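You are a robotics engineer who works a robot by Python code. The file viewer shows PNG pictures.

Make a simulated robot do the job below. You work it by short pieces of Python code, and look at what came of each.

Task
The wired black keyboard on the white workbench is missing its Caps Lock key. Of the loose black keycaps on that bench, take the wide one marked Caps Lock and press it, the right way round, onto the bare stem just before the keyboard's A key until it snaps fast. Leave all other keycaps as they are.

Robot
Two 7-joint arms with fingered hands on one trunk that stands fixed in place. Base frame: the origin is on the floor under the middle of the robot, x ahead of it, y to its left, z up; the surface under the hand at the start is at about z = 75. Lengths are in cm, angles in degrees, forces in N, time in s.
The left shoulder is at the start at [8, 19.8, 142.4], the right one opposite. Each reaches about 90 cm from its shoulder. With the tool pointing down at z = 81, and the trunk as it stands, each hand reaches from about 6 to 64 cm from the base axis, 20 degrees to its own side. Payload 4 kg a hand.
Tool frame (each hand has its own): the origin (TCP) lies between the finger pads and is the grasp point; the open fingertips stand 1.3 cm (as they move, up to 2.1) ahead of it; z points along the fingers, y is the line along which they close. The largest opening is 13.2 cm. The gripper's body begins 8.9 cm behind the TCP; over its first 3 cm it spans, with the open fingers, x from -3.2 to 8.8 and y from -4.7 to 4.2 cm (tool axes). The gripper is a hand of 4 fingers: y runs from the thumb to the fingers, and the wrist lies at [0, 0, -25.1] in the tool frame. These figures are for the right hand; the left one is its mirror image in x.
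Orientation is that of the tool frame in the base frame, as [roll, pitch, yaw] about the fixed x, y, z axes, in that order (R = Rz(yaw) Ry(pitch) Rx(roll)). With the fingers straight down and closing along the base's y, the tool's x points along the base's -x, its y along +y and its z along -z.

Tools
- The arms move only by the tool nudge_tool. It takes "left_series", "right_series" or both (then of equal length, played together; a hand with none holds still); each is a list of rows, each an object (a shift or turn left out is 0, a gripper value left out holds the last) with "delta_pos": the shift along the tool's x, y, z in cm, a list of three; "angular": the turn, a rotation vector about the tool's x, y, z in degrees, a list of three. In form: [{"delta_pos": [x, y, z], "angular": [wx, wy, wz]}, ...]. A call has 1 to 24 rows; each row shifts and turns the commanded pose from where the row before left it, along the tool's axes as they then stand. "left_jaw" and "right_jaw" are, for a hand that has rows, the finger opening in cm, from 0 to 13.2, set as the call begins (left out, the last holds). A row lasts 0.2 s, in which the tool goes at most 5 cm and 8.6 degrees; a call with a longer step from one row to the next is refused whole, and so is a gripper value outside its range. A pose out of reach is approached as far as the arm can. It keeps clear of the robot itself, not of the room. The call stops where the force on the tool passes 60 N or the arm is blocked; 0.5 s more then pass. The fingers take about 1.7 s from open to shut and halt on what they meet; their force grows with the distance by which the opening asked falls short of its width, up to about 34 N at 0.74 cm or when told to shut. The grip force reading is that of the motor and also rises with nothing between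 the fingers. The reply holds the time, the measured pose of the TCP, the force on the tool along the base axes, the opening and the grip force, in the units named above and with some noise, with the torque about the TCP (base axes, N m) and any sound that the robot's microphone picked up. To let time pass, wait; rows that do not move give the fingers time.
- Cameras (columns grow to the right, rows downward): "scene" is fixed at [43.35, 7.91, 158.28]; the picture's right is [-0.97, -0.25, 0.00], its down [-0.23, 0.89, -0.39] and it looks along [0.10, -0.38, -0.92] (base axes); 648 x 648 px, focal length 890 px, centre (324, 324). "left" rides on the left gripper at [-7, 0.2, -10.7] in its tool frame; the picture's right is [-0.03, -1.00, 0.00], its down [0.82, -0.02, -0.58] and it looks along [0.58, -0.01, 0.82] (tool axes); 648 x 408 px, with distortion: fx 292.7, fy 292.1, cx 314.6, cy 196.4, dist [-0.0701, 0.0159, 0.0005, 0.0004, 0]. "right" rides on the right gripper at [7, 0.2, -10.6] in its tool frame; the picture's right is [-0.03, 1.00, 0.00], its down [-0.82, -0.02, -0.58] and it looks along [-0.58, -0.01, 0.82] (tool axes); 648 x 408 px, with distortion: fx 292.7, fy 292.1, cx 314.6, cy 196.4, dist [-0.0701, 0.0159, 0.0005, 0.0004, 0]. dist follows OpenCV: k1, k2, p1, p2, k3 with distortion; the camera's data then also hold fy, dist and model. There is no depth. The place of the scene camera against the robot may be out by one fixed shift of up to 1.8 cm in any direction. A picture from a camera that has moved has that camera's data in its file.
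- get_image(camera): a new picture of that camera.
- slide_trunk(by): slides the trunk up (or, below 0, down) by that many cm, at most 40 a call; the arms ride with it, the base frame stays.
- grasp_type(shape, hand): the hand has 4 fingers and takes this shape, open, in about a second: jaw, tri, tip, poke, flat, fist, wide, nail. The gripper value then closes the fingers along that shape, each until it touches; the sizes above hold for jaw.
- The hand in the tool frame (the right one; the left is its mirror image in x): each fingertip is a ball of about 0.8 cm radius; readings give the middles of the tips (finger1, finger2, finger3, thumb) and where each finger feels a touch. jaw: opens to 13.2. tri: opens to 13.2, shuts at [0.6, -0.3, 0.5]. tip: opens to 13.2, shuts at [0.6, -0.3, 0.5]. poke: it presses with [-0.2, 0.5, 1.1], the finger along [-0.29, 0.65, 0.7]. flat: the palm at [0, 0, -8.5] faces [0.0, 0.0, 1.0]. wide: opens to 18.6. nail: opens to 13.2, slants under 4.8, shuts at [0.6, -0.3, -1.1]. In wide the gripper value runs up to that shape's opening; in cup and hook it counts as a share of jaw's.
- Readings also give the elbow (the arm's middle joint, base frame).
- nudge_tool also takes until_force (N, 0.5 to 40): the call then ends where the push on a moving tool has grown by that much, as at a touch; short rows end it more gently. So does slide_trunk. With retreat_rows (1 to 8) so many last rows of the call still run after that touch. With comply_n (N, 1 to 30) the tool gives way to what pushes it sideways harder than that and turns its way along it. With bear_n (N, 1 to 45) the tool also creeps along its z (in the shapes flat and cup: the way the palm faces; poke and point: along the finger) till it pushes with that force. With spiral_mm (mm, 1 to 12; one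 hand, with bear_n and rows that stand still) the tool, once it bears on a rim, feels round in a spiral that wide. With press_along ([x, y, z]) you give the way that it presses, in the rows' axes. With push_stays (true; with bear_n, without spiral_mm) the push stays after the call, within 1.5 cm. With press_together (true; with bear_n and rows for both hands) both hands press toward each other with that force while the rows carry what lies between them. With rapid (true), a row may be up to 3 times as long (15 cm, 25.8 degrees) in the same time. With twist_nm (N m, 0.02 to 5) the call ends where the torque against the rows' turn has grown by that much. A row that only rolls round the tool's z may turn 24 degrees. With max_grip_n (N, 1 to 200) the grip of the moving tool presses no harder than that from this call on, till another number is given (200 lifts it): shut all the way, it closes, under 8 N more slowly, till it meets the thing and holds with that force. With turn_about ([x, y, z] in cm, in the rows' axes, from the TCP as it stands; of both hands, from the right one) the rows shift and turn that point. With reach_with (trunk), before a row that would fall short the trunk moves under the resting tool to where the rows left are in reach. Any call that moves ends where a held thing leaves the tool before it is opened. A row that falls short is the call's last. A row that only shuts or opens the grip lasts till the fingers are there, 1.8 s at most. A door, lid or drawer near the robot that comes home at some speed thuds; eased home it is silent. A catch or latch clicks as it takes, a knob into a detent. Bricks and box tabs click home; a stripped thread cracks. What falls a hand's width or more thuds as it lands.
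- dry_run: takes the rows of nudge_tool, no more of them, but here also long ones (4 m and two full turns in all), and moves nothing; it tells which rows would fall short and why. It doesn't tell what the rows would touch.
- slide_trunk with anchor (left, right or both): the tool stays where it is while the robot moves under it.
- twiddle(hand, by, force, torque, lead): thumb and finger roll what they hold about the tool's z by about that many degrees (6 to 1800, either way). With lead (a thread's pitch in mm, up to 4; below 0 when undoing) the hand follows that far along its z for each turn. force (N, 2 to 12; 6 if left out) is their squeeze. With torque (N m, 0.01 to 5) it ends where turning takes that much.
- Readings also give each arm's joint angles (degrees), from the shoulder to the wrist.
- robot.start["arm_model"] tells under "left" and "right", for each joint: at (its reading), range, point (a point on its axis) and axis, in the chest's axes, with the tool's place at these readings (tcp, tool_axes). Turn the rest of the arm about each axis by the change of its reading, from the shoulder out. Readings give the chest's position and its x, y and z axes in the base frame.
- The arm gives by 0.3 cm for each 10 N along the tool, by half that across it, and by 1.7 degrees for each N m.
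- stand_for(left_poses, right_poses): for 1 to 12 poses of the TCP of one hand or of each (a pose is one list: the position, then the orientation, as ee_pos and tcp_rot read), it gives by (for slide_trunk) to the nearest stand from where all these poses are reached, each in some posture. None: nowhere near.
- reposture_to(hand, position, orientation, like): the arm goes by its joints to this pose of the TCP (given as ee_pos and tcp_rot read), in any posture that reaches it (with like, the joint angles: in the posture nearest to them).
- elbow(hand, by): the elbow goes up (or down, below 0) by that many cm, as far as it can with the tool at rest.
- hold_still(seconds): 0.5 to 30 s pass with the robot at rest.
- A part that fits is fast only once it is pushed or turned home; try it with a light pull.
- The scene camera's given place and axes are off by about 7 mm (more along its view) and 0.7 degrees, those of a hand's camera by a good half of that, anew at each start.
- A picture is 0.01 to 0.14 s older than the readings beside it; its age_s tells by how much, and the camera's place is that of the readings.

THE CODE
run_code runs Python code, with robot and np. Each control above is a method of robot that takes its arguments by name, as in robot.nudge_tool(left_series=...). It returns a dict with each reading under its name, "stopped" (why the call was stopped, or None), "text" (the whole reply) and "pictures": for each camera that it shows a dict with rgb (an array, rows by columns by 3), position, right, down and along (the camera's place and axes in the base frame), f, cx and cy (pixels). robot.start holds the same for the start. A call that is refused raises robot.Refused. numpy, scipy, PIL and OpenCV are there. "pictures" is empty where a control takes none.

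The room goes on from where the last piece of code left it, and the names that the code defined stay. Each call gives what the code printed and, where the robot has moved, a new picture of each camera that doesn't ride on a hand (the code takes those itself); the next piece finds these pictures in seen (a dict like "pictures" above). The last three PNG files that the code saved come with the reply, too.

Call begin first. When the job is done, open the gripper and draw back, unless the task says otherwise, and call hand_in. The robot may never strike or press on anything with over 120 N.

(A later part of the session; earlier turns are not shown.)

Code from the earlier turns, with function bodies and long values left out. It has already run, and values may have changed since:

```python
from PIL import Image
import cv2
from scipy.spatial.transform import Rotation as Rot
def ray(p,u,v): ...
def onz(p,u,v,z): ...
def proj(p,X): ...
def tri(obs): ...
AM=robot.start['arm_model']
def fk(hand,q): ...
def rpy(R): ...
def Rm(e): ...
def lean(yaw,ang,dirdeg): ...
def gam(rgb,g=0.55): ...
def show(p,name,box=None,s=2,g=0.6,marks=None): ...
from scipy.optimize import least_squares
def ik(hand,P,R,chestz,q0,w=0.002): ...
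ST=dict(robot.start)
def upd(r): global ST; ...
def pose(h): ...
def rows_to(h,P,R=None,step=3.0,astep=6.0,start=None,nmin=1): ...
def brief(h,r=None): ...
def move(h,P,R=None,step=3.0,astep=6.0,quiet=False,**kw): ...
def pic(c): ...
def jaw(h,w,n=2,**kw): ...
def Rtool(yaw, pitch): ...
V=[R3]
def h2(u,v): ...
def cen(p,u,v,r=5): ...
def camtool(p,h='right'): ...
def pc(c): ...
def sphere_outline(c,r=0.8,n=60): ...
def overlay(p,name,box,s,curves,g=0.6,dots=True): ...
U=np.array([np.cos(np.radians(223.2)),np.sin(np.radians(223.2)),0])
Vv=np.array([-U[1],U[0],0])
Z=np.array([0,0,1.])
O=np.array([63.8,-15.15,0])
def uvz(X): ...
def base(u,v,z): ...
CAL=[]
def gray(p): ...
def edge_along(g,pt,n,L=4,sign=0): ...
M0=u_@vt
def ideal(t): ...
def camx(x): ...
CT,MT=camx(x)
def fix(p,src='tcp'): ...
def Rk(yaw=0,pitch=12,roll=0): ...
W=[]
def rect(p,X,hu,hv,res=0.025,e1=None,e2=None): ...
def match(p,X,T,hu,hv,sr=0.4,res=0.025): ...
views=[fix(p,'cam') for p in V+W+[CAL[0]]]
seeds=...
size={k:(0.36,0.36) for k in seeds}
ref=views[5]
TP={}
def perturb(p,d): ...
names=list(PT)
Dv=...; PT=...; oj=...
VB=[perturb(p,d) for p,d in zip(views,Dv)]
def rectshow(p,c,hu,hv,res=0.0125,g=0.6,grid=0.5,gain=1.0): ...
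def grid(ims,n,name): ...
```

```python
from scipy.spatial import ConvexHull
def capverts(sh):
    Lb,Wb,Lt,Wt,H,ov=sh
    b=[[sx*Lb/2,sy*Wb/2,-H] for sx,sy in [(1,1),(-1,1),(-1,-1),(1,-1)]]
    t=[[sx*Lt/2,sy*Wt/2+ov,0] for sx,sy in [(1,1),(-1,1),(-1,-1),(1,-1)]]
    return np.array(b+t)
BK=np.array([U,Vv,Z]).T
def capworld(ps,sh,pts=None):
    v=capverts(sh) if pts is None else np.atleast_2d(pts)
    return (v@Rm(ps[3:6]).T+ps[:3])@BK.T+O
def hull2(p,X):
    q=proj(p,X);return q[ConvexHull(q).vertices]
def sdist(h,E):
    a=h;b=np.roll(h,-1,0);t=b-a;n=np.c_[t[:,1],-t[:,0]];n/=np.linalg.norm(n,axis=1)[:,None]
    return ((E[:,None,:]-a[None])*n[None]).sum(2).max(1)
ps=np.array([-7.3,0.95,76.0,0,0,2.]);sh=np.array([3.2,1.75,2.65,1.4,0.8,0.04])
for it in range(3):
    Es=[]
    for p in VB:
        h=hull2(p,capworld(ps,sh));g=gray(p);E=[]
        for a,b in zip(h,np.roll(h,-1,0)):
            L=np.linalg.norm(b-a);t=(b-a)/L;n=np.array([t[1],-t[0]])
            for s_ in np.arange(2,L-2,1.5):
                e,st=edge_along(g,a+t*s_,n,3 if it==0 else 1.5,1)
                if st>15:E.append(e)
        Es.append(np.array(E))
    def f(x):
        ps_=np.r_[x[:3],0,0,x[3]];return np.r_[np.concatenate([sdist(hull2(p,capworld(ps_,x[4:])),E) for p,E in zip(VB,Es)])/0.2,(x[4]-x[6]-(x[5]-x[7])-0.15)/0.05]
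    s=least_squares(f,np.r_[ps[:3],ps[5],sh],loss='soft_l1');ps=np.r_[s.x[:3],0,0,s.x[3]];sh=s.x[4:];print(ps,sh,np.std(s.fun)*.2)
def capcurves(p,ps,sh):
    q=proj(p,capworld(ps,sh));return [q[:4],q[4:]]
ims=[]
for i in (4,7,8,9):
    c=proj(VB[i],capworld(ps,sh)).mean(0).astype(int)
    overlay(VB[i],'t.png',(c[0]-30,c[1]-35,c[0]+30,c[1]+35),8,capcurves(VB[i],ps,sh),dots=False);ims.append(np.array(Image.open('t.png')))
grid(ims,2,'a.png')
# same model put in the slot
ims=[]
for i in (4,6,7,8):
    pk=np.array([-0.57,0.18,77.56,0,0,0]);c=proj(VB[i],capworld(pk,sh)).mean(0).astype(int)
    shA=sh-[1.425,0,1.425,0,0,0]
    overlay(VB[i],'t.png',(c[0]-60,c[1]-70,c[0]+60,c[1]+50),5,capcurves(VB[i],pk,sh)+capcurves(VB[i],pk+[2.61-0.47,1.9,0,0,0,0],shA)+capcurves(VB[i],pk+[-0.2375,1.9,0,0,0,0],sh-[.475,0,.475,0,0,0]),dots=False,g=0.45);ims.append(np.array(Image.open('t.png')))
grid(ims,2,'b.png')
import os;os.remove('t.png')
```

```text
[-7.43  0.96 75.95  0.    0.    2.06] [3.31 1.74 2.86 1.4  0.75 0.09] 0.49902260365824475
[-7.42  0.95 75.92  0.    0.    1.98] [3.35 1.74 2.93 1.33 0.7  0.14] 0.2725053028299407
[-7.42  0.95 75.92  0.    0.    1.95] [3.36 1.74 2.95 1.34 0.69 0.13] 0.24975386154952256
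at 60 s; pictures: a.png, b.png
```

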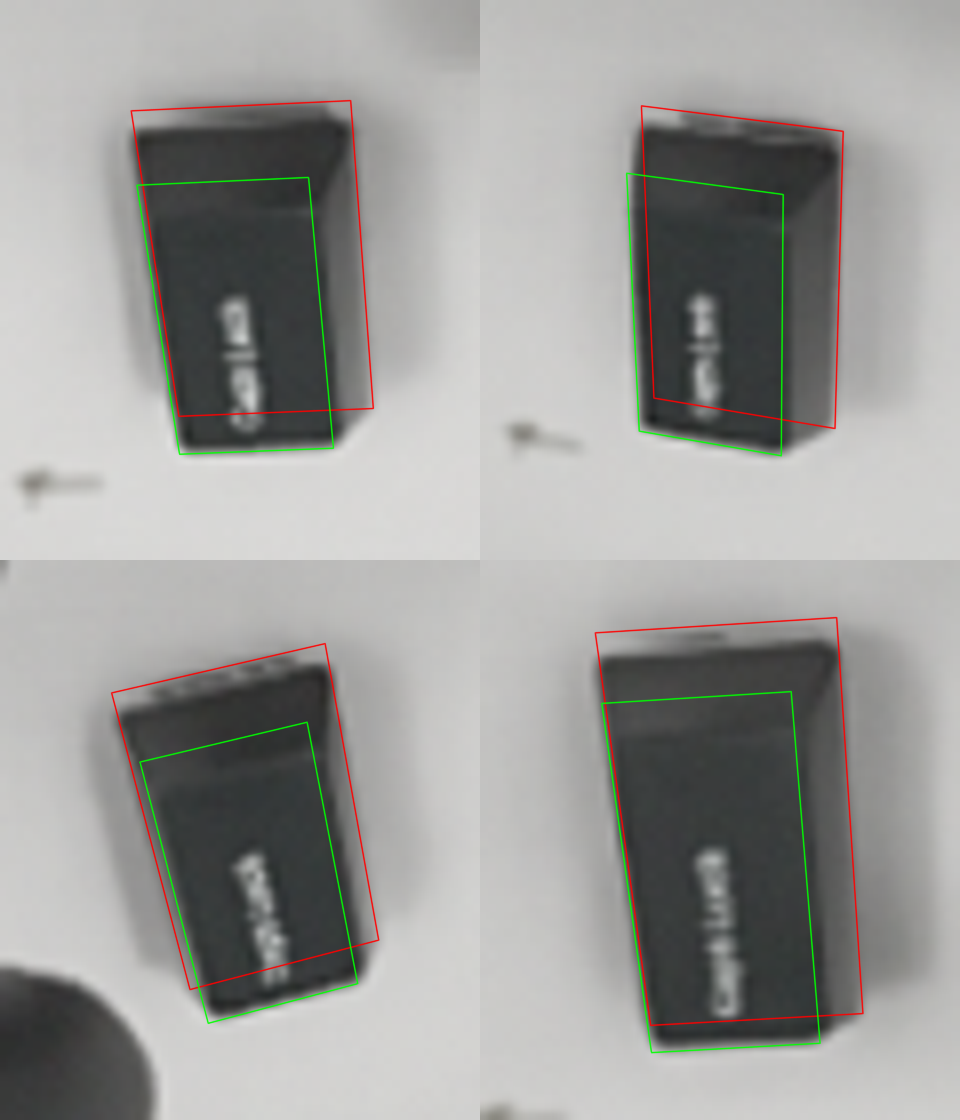

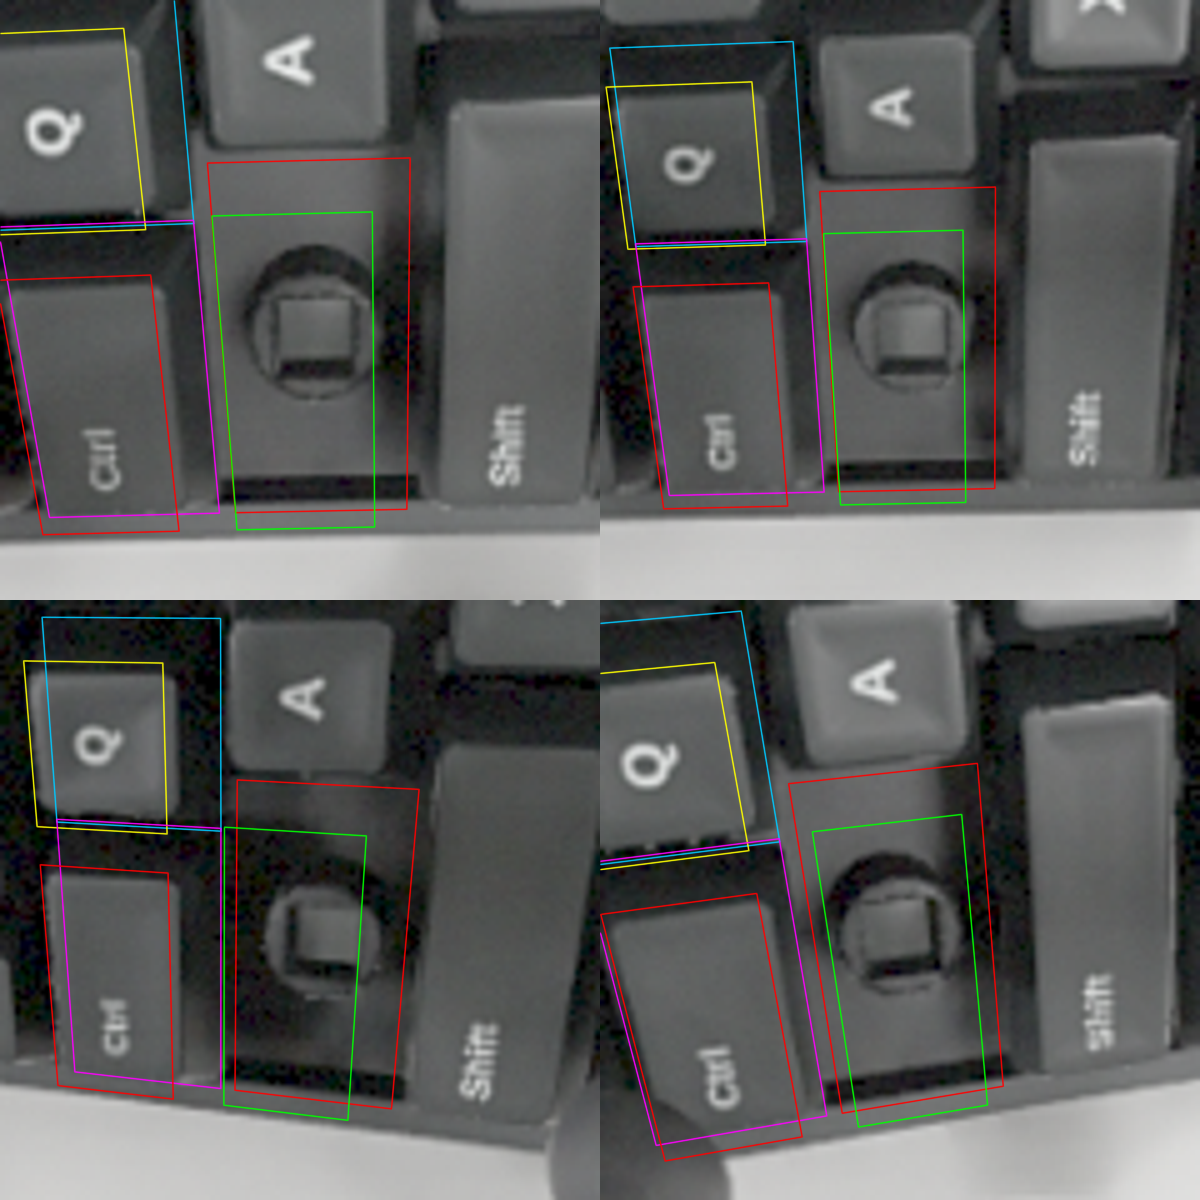

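```python
def sil_edges(p,ps,sh,L_=1.2,thr=15):
    h=hull2(p,capworld(ps,sh));g=gray(p);E=[]
    for a,b in zip(h,np.roll(h,-1,0)):
        L=np.linalg.norm(b-a);t=(b-a)/L;n=np.array([t[1],-t[0]])
        for s_ in np.arange(2,L-2,1.5):
            e,st=edge_along(g,a+t*s_,n,L_,1)
            if st>thr:E.append(e)
    return np.array(E)
ps=np.array([-7.5,0.98,76.0,0,0,2.]);sh=np.array([3.18,1.76,2.70,1.40,0.76,0.05])
for it in range(3):
    Es=[sil_edges(p,ps,sh) for p in VB]
    def f(x):
        return np.r_[np.concatenate([sdist(hull2(p,capworld(x[:6],x[6:])),E) for p,E in zip(VB,Es)])/0.2,(x[6:]-[3.18,1.76,2.70,1.40,0.76,0.05])/[.03,.03,.01,.01,.1,.01],x[4]/1]
    s=least_squares(f,np.r_[ps,sh],loss='soft_l1');ps=s.x[:6];sh=s.x[6:];print(ps,sh,np.std(s.fun)*.2)
def ov(p,box,s,curves,g=0.6,dots=False):
    overlay(p,'/tmp/t.png',box,s,curves,g,dots);return np.array(Image.open('/tmp/t.png'))
ims=[]
for i in (4,7,8,9):
    c=proj(VB[i],capworld(ps,sh)).mean(0).astype(int)
    ims.append(ov(VB[i],(c[0]-30,c[1]-35,c[0]+30,c[1]+35),8,capcurves(VB[i],ps,sh)))
grid(ims,2,'a.png')
print(ST['left_ee_pos'],ST['left_joint angles'])
```

```text
[-7.47  0.95 76.01  1.19 -0.52  1.68] [3.16 1.77 2.71 1.37 0.72 0.07] 0.15362125570425839
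[-7.47  0.95 76.02  1.33 -0.68  1.63] [3.16 1.77 2.71 1.36 0.72 0.07] 0.1606578521893699
[-7.47  0.95 76.02  1.36 -0.71  1.63] [3.17 1.77 2.71 1.35 0.71 0.08] 0.16430574806446807
[42.23, 15.93, 87.98] [-3.7, -43.9, 62.2, 120.9, 136.2, 131.1, -132.0]
at 60 s; pictures: t.png, a.png
```

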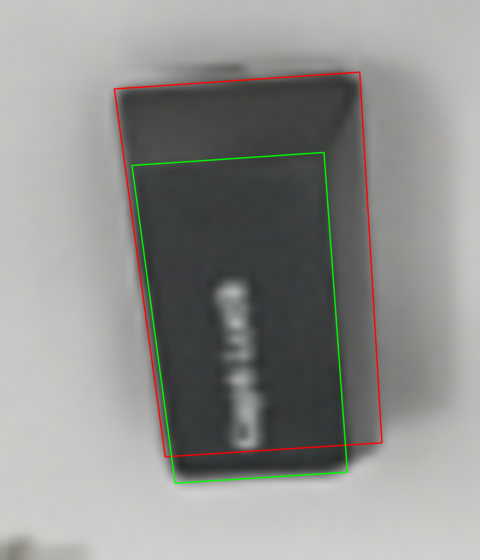

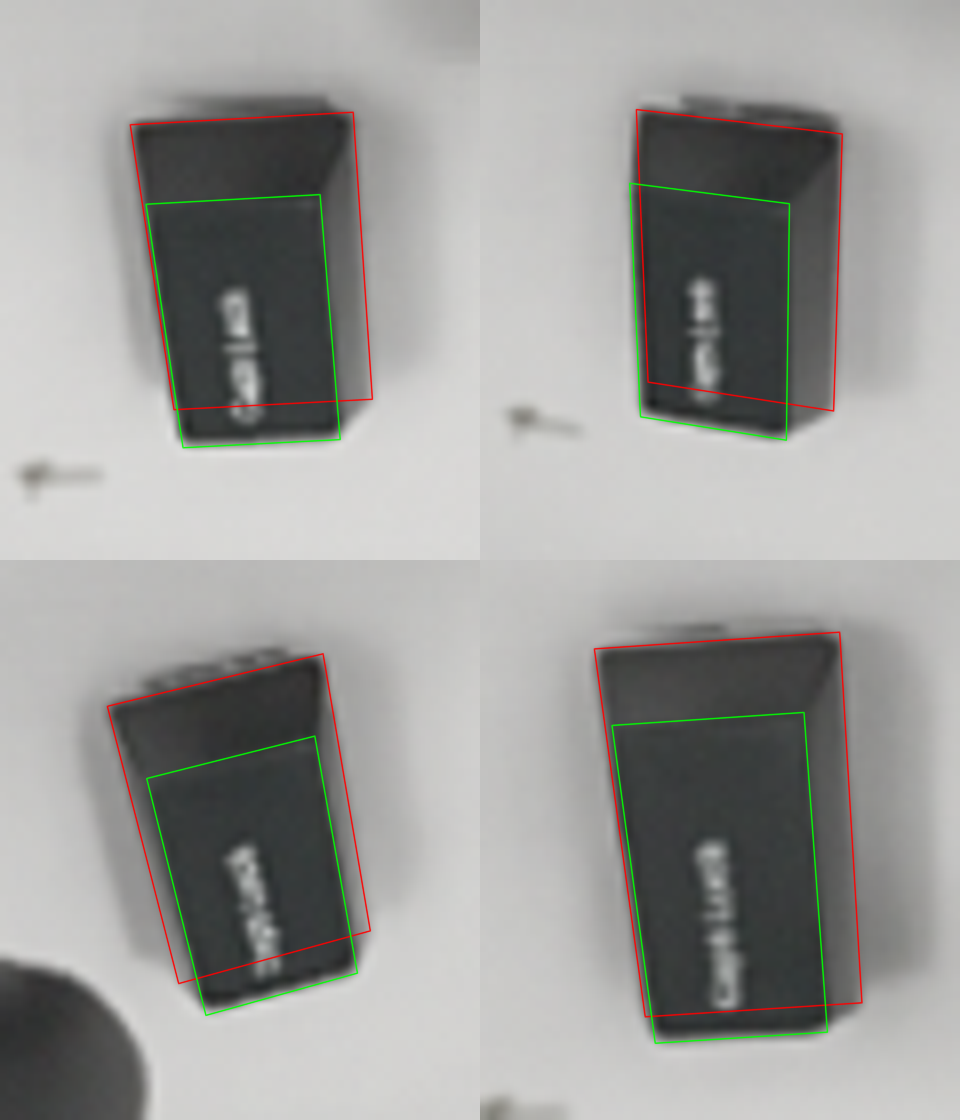

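```python
PS0=ps.copy();SH=sh.copy()
move('right',base(-5,0.9,83),Rk(1.6),step=2,astep=4)
def RL(pitch,yaw=0):
    z=Vv*np.cos(np.radians(pitch))-Z*np.sin(np.radians(pitch));x=-Z*np.cos(np.radians(pitch))-Vv*np.sin(np.radians(pitch))
    return Rot.from_euler('z',yaw,degrees=True).as_matrix()@np.array([x,np.cross(z,x),z]).T
P1=base(-3,-16,88)
rows=rows_to('left',P1,RL(15));print(len(rows),robot.dry_run(left_series=rows)['text'])
ql=np.array(ST['left_joint angles'])
for P,R in[(P1,RL(15)),(base(-3,-10,81),RL(5))]:
    q,e,pts=ik('left',P,R,ST['chest position'][2],ql);print(q,e,pts,uvz(pts))
```

```text
right pos [68.0, -12.62, 83.0] rot [179.6, 12.0, -135.1] F [0.0, 0.8, 0.4] open 7.9 grip 0.1 q [-3.4, 35.1, 36.9, 40.8, 141.2, 130.4, 3.8] stop None
10 left hand would fall short: row 5, 6, 7, 8, 9, 10 (row 5: joint 5 at its end (1 is at the shoulder); short by 0.7 cm and 2.0 degrees; another posture of the arm reaches the last pose; with reach_with the robot looks for a place from which the rows are in reach)
left fingertips at the last pose, as now bent (base frame): [[61.0, 2.9, 89.7], [60.4, 3.6, 86.2], [49.6, -6.5, 86.2], [50.2, -7.2, 89.6]]
[ -24.28    6.71  -11.97  138.83  162.     80.88 -123.06] 6.998520385485639 [[  8.06  19.75 124.88]
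 [  8.07  19.75 114.87]
 [  9.87  18.93  98.2 ]
 [ 11.75  18.08  81.14]
 [ 20.46  14.16  85.27]
 [ 34.15   7.99  99.59]
 [ 39.69   4.85  96.69]] [[ 16.74 -63.6  124.88]
 [ 16.74 -63.59 114.87]
 [ 15.98 -61.76  98.2 ]
 [ 15.19 -59.86  81.14]
 [ 11.52 -51.03  85.27]
 [  5.77 -37.17  99.59]
 [  3.88 -31.08  96.69]]
[-12.16 -33.69  78.76  35.74 104.82 -40.17   1.5 ] 0.007026338679649389 [[  8.06  19.75 124.88]
 [  8.07  19.75 114.87]
 [ -1.03  21.7  100.89]
 [ 13.1   18.66  91.59]
 [ 21.97  16.76  86.49]
 [ 41.99  12.44  83.2 ]
 [ 46.76   7.36  82.58]] [[ 16.74 -63.6  124.88]
 [ 16.74 -63.59 114.87]
 [ 22.03 -71.24 100.89]
 [ 13.82 -59.35  91.59]
 [  8.65 -51.9   86.49]
 [ -2.99 -35.04  83.2 ]
 [ -2.99 -28.07  82.58]]
at 62 s; pictures: scene
```

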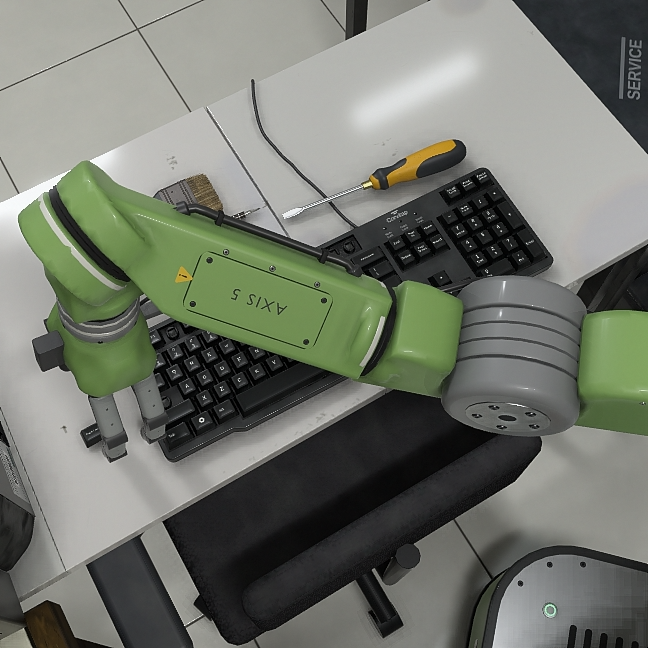

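```python
rng=np.random.default_rng(0);cz=ST['chest position'][2];c0=np.array([0.19,-0.06,cz])
lo,hi=np.array(AM['left']['range']).T
Pf,Rf=base(-3,-10,81),RL(5)
sols=[]
for t in range(25):
    q,e,pts=ik('left',Pf,Rf,cz,rng.uniform(lo,hi),w=0.0005)
    if e<0.05: sols.append(q);print(np.round(q),pts[3])
```

```text
[ -12.   -8.   17.   89. -121.   43. -170.] [11.97 18.9  82.25]
[ -12.   -6.   14.   91. -122.   43. -169.] [11.98 18.9  82.  ]
[ -12.   -8.   17.   89. -121.   43. -170.] [11.97 18.9  82.25]
[ -12.   -1.    3.   98. -123.   44. -168.] [12.   18.89 81.45]
[ -12.   -8.   17.   89. -121.   43. -170.] [11.97 18.9  82.24]
[-12. -35.  93.  16. 115. -42. -10.] [14.36 18.39 95.24]
[-12. -13.  27.  82.  83. -42.  30.] [11.96 18.9  83.12]
[-12. -35.  93.  16. -86.  42. 148.] [14.36 18.38 95.24]
[-12. -35.  93.  16. 115. -42. -10.] [14.36 18.39 95.24]
[-12. -21.  45.  69.  88. -41.  23.] [12.03 18.89 85.31]
[ -12.   -4.    9.   94. -123.   44. -169.] [11.99 18.89 81.71]
[-12.  -5.  11.  93.  80. -43.  34.] [11.98 18.9  81.84]
[-12. -12.  25.  84.  83. -43.  30.] [11.96 18.9  82.93]
[ -12.   -8.   17.   89. -121.   43. -170.] [11.97 18.9  82.25]
[-12.  -7.  16.  90.  81. -43.  33.] [11.97 18.9  82.14]
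at 62 s; pictures: none, as the robot has not moved
```

```python
ql=np.array(ST['left_joint angles'])
for Pst,Rst in [(base(-1,-18,96),RL(5)),(base(2,-20,92),RL(5,10))]:
    q1,e,pts=ik('left',Pst,Rst,cz,np.array([-12,-21,45,69,88,-41,23.]));print(Pst,q1,e)
    for t in np.linspace(0,1,9):
        p,R,pts=fk('left',ql+t*(q1-ql));print(p+c0,'wrist',pts[5]+c0,'elbow',pts[3]+c0)
```

```text
[52.21 -1.34 96.  ] [ -6.01 -44.92  67.26  92.12  74.34 -57.77  53.96] 0.0014737869044821573
[42.03 15.85 88.14] wrist [ 27.78  18.48 108.68] elbow [ 5.15 19.92 87.95]
[47.13 24.47 91.31] wrist [ 28.95  18.3  107.54] elbow [ 5.25 19.93 88.06]
[50.33 30.25 97.76] wrist [ 30.06  18.11 106.34] elbow [ 5.36 19.94 88.16]
[ 52.21  31.53 105.55] wrist [ 31.09  17.91 105.09] elbow [ 5.46 19.95 88.27]
[ 53.42  27.93 112.19] wrist [ 32.04  17.71 103.79] elbow [ 5.56 19.95 88.37]
[ 54.29  20.46 115.36] wrist [ 32.92  17.51 102.44] elbow [ 5.66 19.95 88.48]
[ 54.7   11.32 113.55] wrist [ 33.72  17.31 101.06] elbow [ 5.76 19.96 88.59]
[ 54.19   3.23 106.64] wrist [34.43 17.11 99.65] elbow [ 5.86 19.96 88.7 ]
[52.21 -1.34 96.  ] wrist [35.06 16.9  98.2 ] elbow [ 5.96 19.96 88.81]
[48.65 -1.94 92.  ] [-18.06 -61.64  69.32  95.49  54.49 -30.17  52.24] 0.0037794887850587182
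[42.03 15.85 88.14] wrist [ 27.78  18.48 108.68] elbow [ 5.15 19.92 87.95]
[45.61 23.92 89.76] wrist [ 28.47  17.79 107.1 ] elbow [ 4.35 20.09 88.21]
[47.87 29.57 94.47] wrist [ 29.01  17.07 105.44] elbow [ 3.58 20.31 88.5 ]
[ 49.46  31.19 100.81] wrist [ 29.38  16.34 103.69] elbow [ 2.84 20.58 88.81]
[ 50.83  28.19 106.61] wrist [ 29.58  15.62 101.87] elbow [ 2.12 20.88 89.15]
[ 51.94  21.25 109.63] wrist [ 29.6   14.91 100.  ] elbow [ 1.43 21.23 89.51]
[ 52.35  12.21 108.24] wrist [29.44 14.23 98.09] elbow [ 0.77 21.62 89.89]
[ 51.42   3.62 102.02] wrist [29.11 13.61 96.15] elbow [ 0.15 22.05 90.3 ]
[48.65 -1.94 92.  ] wrist [28.59 13.06 94.2 ] elbow [-0.43 22.51 90.72]
at 62 s; pictures: none, as the robot has not moved
```

```python
move('left',[43,14,94])
Pst,Rst=base(-1,-18,96),RL(5)
try:
    r=upd(robot.reposture_to(hand='left',position=[float(a) for a in Pst],orientation=[float(a) for a in rpy(Rst)],like=[-6,-44.9,67.3,92.1,74.3,-57.8,54]));brief('left');print(r['text'][-300:])
except robot.Refused as e: print('refused',e)
L2=pic('left');show(L2,'a.png')
print(robot.dry_run(left_series=rows_to('left',base(-4,-11,82),RL(5)))['text'])
```

```text
left pos [42.7, 13.89, 94.2] rot [-173.0, 34.4, -177.9] F [0.1, 0.3, 0.2] open 13.2 grip 0.1 q [-9.5, -45.9, 81.2, 110.8, 123.4, 144.1, -137.4] stop None
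refused it found no way there; nothing moved
left hand would fall short: row 5, 6, 7, 8, 9, 10, 11 (row 5: joint 5 at its end (1 is at the shoulder); short by 0.4 cm and 1.0 degrees; another posture of the arm reaches the last pose; with reach_with the robot looks for a place from which the rows are in reach)
left fingertips at the last pose, as now bent (base frame): [[65.3, 0.2, 83.7], [65.0, 0.5, 80.1], [54.3, -9.7, 80.1], [54.5, -9.9, 83.7]]
at 63 s; pictures: scene, a.png
```

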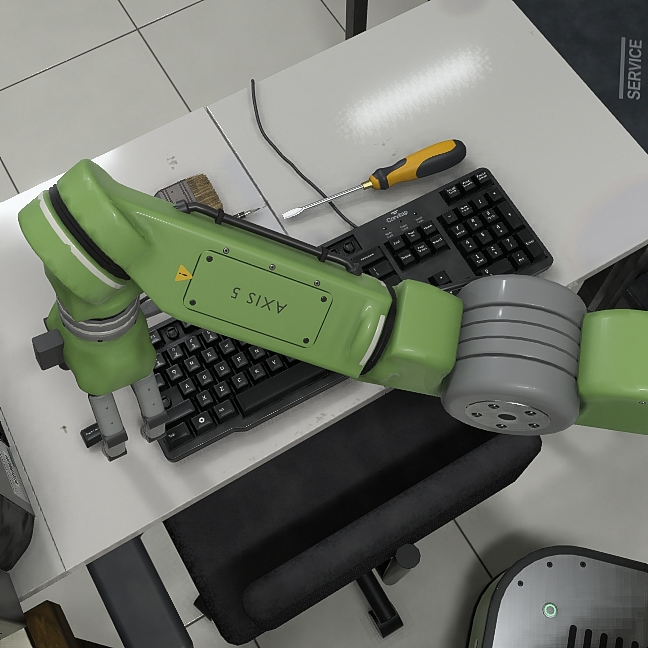

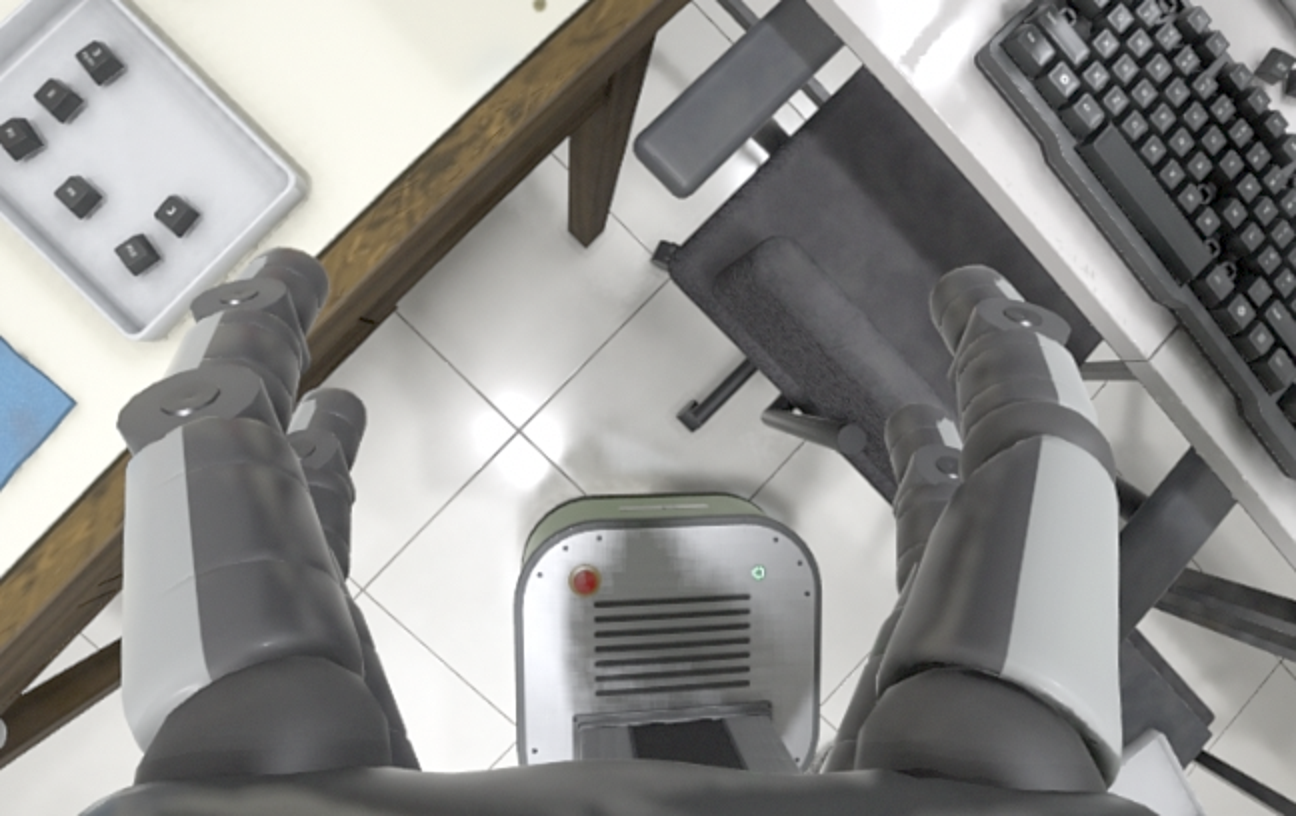

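```python
ql=np.array(ST['left_joint angles']);q1=np.array([-6,-44.9,67.3,92.1,74.3,-57.8,54])
for t in [0.33,0.66,1.0]:
    q=ql+t*(q1-ql);p,R,pts=fk('left',q);print(p+c0)
    try:
        r=upd(robot.reposture_to(hand='left',position=[float(a) for a in p+c0],orientation=[float(a) for a in rpy(R)],like=[float(a) for a in q]));brief('left')
        if r['stopped']: break
    except robot.Refused as e: print('refused',e);break
L2=pic('left');show(L2,'a.png')
print(robot.dry_run(left_series=rows_to('left',base(-4,-11,82),RL(5)))['text'])
```

```text
[ 51.45  31.36 107.27]
left pos [51.34, 31.31, 107.24] rot [-144.3, 82.2, -106.8] F [0.8, 0.0, -0.4] open 13.2 grip 0.0 q [-8.4, -43.6, 74.2, 106.4, 107.3, 78.7, -75.7] stop None
[ 54.49  18.02 118.48]
left pos [54.44, 17.96, 118.38] rot [-2.3, 55.7, 1.4] F [0.6, 0.1, -0.1] open 13.2 grip 0.0 q [-7.3, -43.0, 67.9, 100.9, 92.7, 10.9, -13.1] stop None
[52.23 -1.33 96.02]
left pos [52.23, -1.23, 95.91] rot [-178.3, 85.2, 135.0] F [0.7, 0.4, -0.2] open 13.2 grip 0.1 q [-6.1, -47.0, 70.0, 90.7, 74.8, -56.9, 52.8] stop None
every row is in reach
left fingertips at the last pose, as now bent (base frame): [[65.0, 0.1, 83.9], [64.8, 0.4, 80.3], [54.0, -9.7, 80.2], [54.2, -10.0, 83.8]]
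at 69 s; pictures: scene, a.png
```

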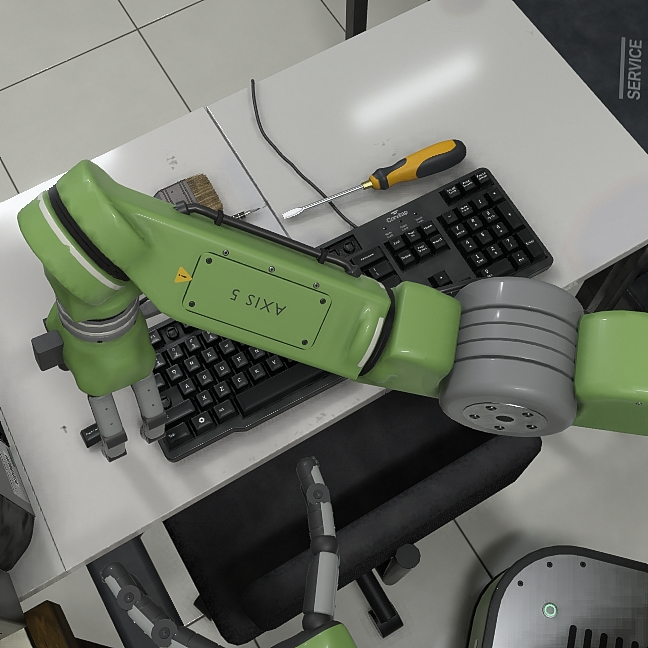

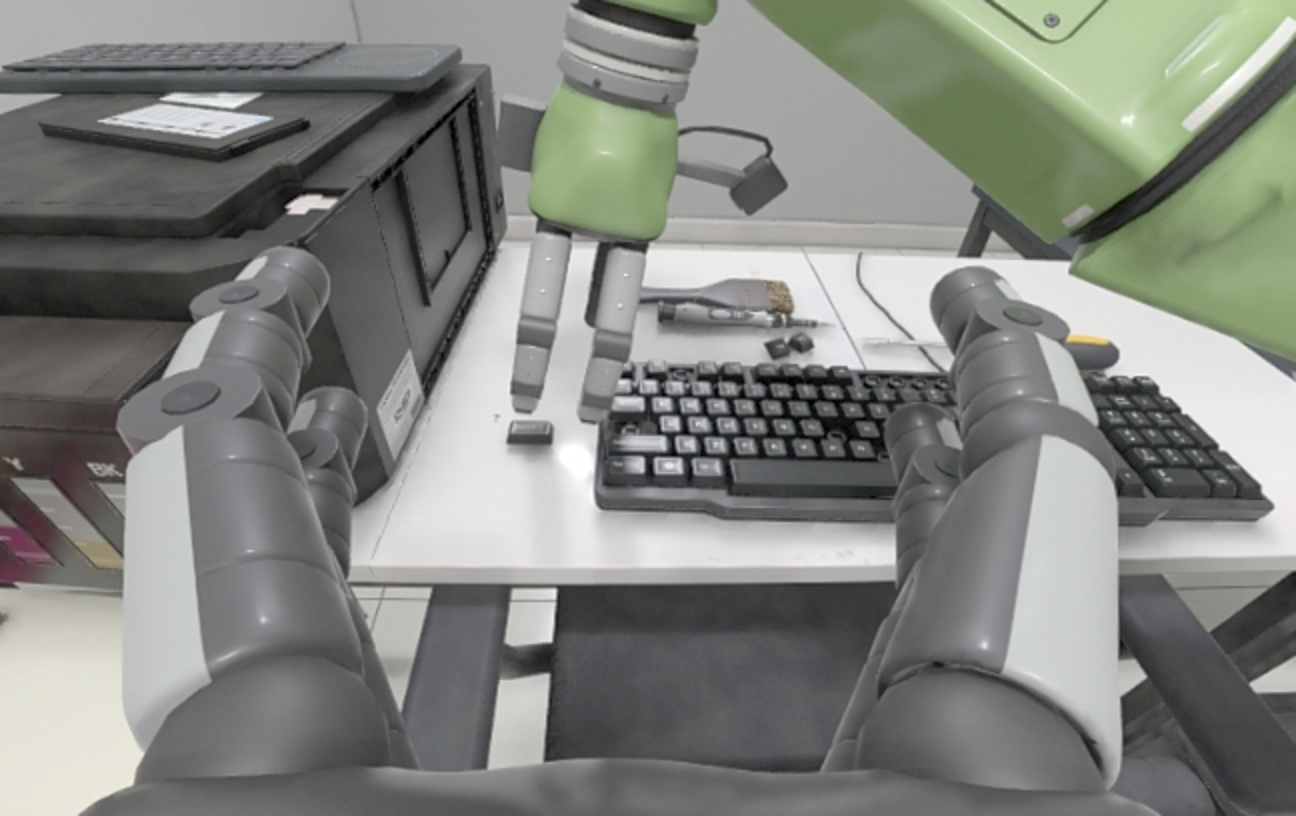

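```python
move('left',base(-3,-13,86),RL(5),step=2,left_jaw=11)
move('left',base(-3.5,-10.5,81.5),RL(3),step=1.5,until_force=6)
upd(robot.hold_still(seconds=0.5))
L3=pic('left');show(L3,'a.png');c=proj(L3,capworld(PS0,SH)).mean(0);show(L3,'b.png',(c[0]-50,c[1]-40,c[0]+130,c[1]+50),6)
print(ST['left_elbow'],ST['right_elbow'])
```

```text
left pos [57.04, -3.61, 86.3] rot [179.1, 84.7, 132.4] F [-0.1, 1.3, 0.0] open 10.9 grip 0.0 q [-9.3, -31.3, 55.7, 76.3, 80.9, -47.2, 35.4] stop None
left pos [59.53, -5.13, 81.41] rot [-177.6, 86.8, 135.2] F [1.2, 0.4, 0.7] open 10.93 grip 0.0 q [-10.7, -20.1, 43.4, 69.4, 92.4, -42.9, 19.7] stop None
[12.22, 19.05, 84.96] [34.88, -18.01, 99.16]
at 74 s; pictures: scene, a.png, b.png
```

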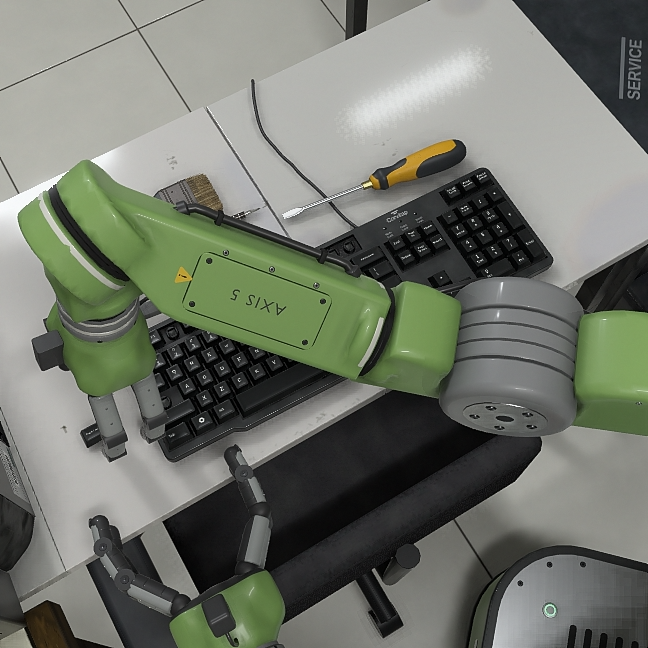

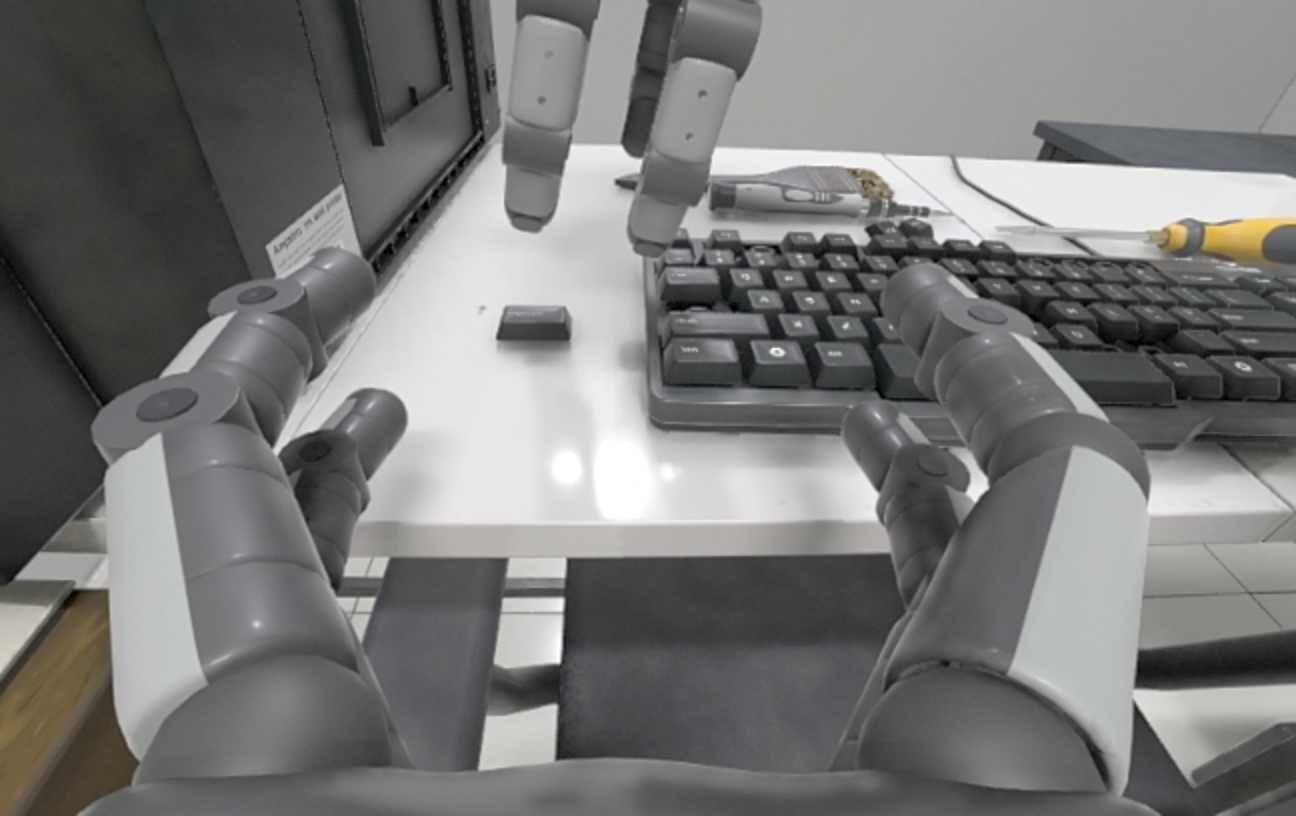

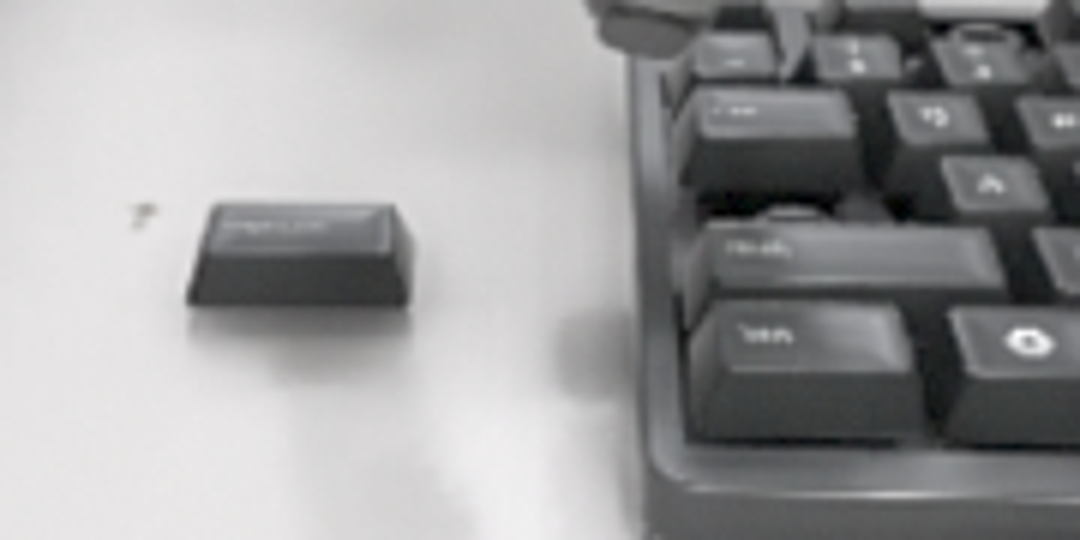

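```python
PIN=np.array([1.8,0,0.5])
def toolof(q):
    Mw=np.array([q['right'],q['down'],q['along']]);R=Mw.T@MT;return np.array(q['position'])-R@CT,R
def locate(p,keys=None,capps=None,verbose=True,thr=0.85):
    q0=fix(p,'cam');d=np.zeros(6);keys=keys or names
    for it in range(3):
        q=perturb(q0,d);ob=[]
        for k in keys:
            if not np.all(np.abs(proj(q,PT[k])[0]-[324,204])<[324,204]): continue
            uv,c=match(q,PT[k],TP[k],*size[k],sr=0.45 if it==0 else 0.15)
            if c>thr: ob.append((k,uv))
        X=np.array([PT[k] for k,_ in ob]).reshape(-1,3);uv=np.array([u for _,u in ob]).reshape(-1,2)
        E=sil_edges(q,capps,SH,1.2,25) if (capps is not None and it>0) else None
        def f(d):
            q=perturb(q0,d);r=[d[:3]/0.1,d[3:]/0.003]
            if len(X): r.append(((proj(q,X)-uv)/0.15).ravel())
            if E is not None and len(E): r.append(sdist(hull2(q,capworld(capps,SH)),E)/0.6)
            return np.concatenate(r)
        s=least_squares(f,d,loss='soft_l1');d=s.x
    q=perturb(q0,d);P,R=toolof(q)
    if verbose: print('feat',[k for k,_ in ob],'res',np.round(np.abs(proj(q,X)-uv).max(),2) if len(X) else None,'d',d[:3],np.degrees(d[3:]),'\n pinch uvz',uvz(P+R@PIN),'ang',relang(R))
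    return q,P,R
def relang(R):  # roll about u, lean, yaw against the keyboard axes
    A=BK.T@R@np.diag([1,-1,-1]);return Rot.from_matrix(A).as_euler('xyz',degrees=True)
def shift(h,dP,dR=None,n=None,step=1.0,extra=0,**kw):
    P,R=pose(h);R2=R if dR is None else dR@R
    rows=rows_to(h,P+dP,R2,step,3,nmin=n or 1)+[{}]*extra
    r=upd(robot.nudge_tool(**{h+'_series':rows},**kw))
    if r['stopped']: print('STOP',r['stopped'])
    return r
def goto_pinch(P,R,tgt,Rt,**kw):
    return shift('right',base(*tgt)-Rt@PIN-P,Rt@R.T,**kw)
RP=Rk(1.6)
jaw('right',3.0,4)
P,R=pose('right');goto_pinch(P,R,(-7.47,1.02,78.3),RP,until_force=5);brief('right')
upd(robot.hold_still(seconds=0.5))
p=pic('right');q,P,R=locate(p,['caps','mark'],PS0)
c=proj(q,capworld(PS0,SH)).mean(0).astype(int)
Image.fromarray(ov(q,(c[0]-90,max(c[1]-70,0),c[0]+90,c[1]+90),6,capcurves(q,PS0,SH))).save('a.png')
show(pic('left'),'b.png')
```

```text
right pos [71.33, -9.5, 79.07] rot [-180.0, 12.1, -134.8] F [-0.2, -0.2, -0.1] open 2.8 grip 0.1 q [-6.3, 46.4, 21.0, 36.7, 148.9, 115.8, 13.9] stop None
feat ['caps'] res 0.12 d [-0.06 -0.18 -0.01] [-0.05 -0.01 -0.04] 
 pinch uvz [-7.45  1.06 78.2 ] ang [ 0.09 12.08  1.95]
at 79 s; pictures: scene, t.png, a.png, b.png
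```

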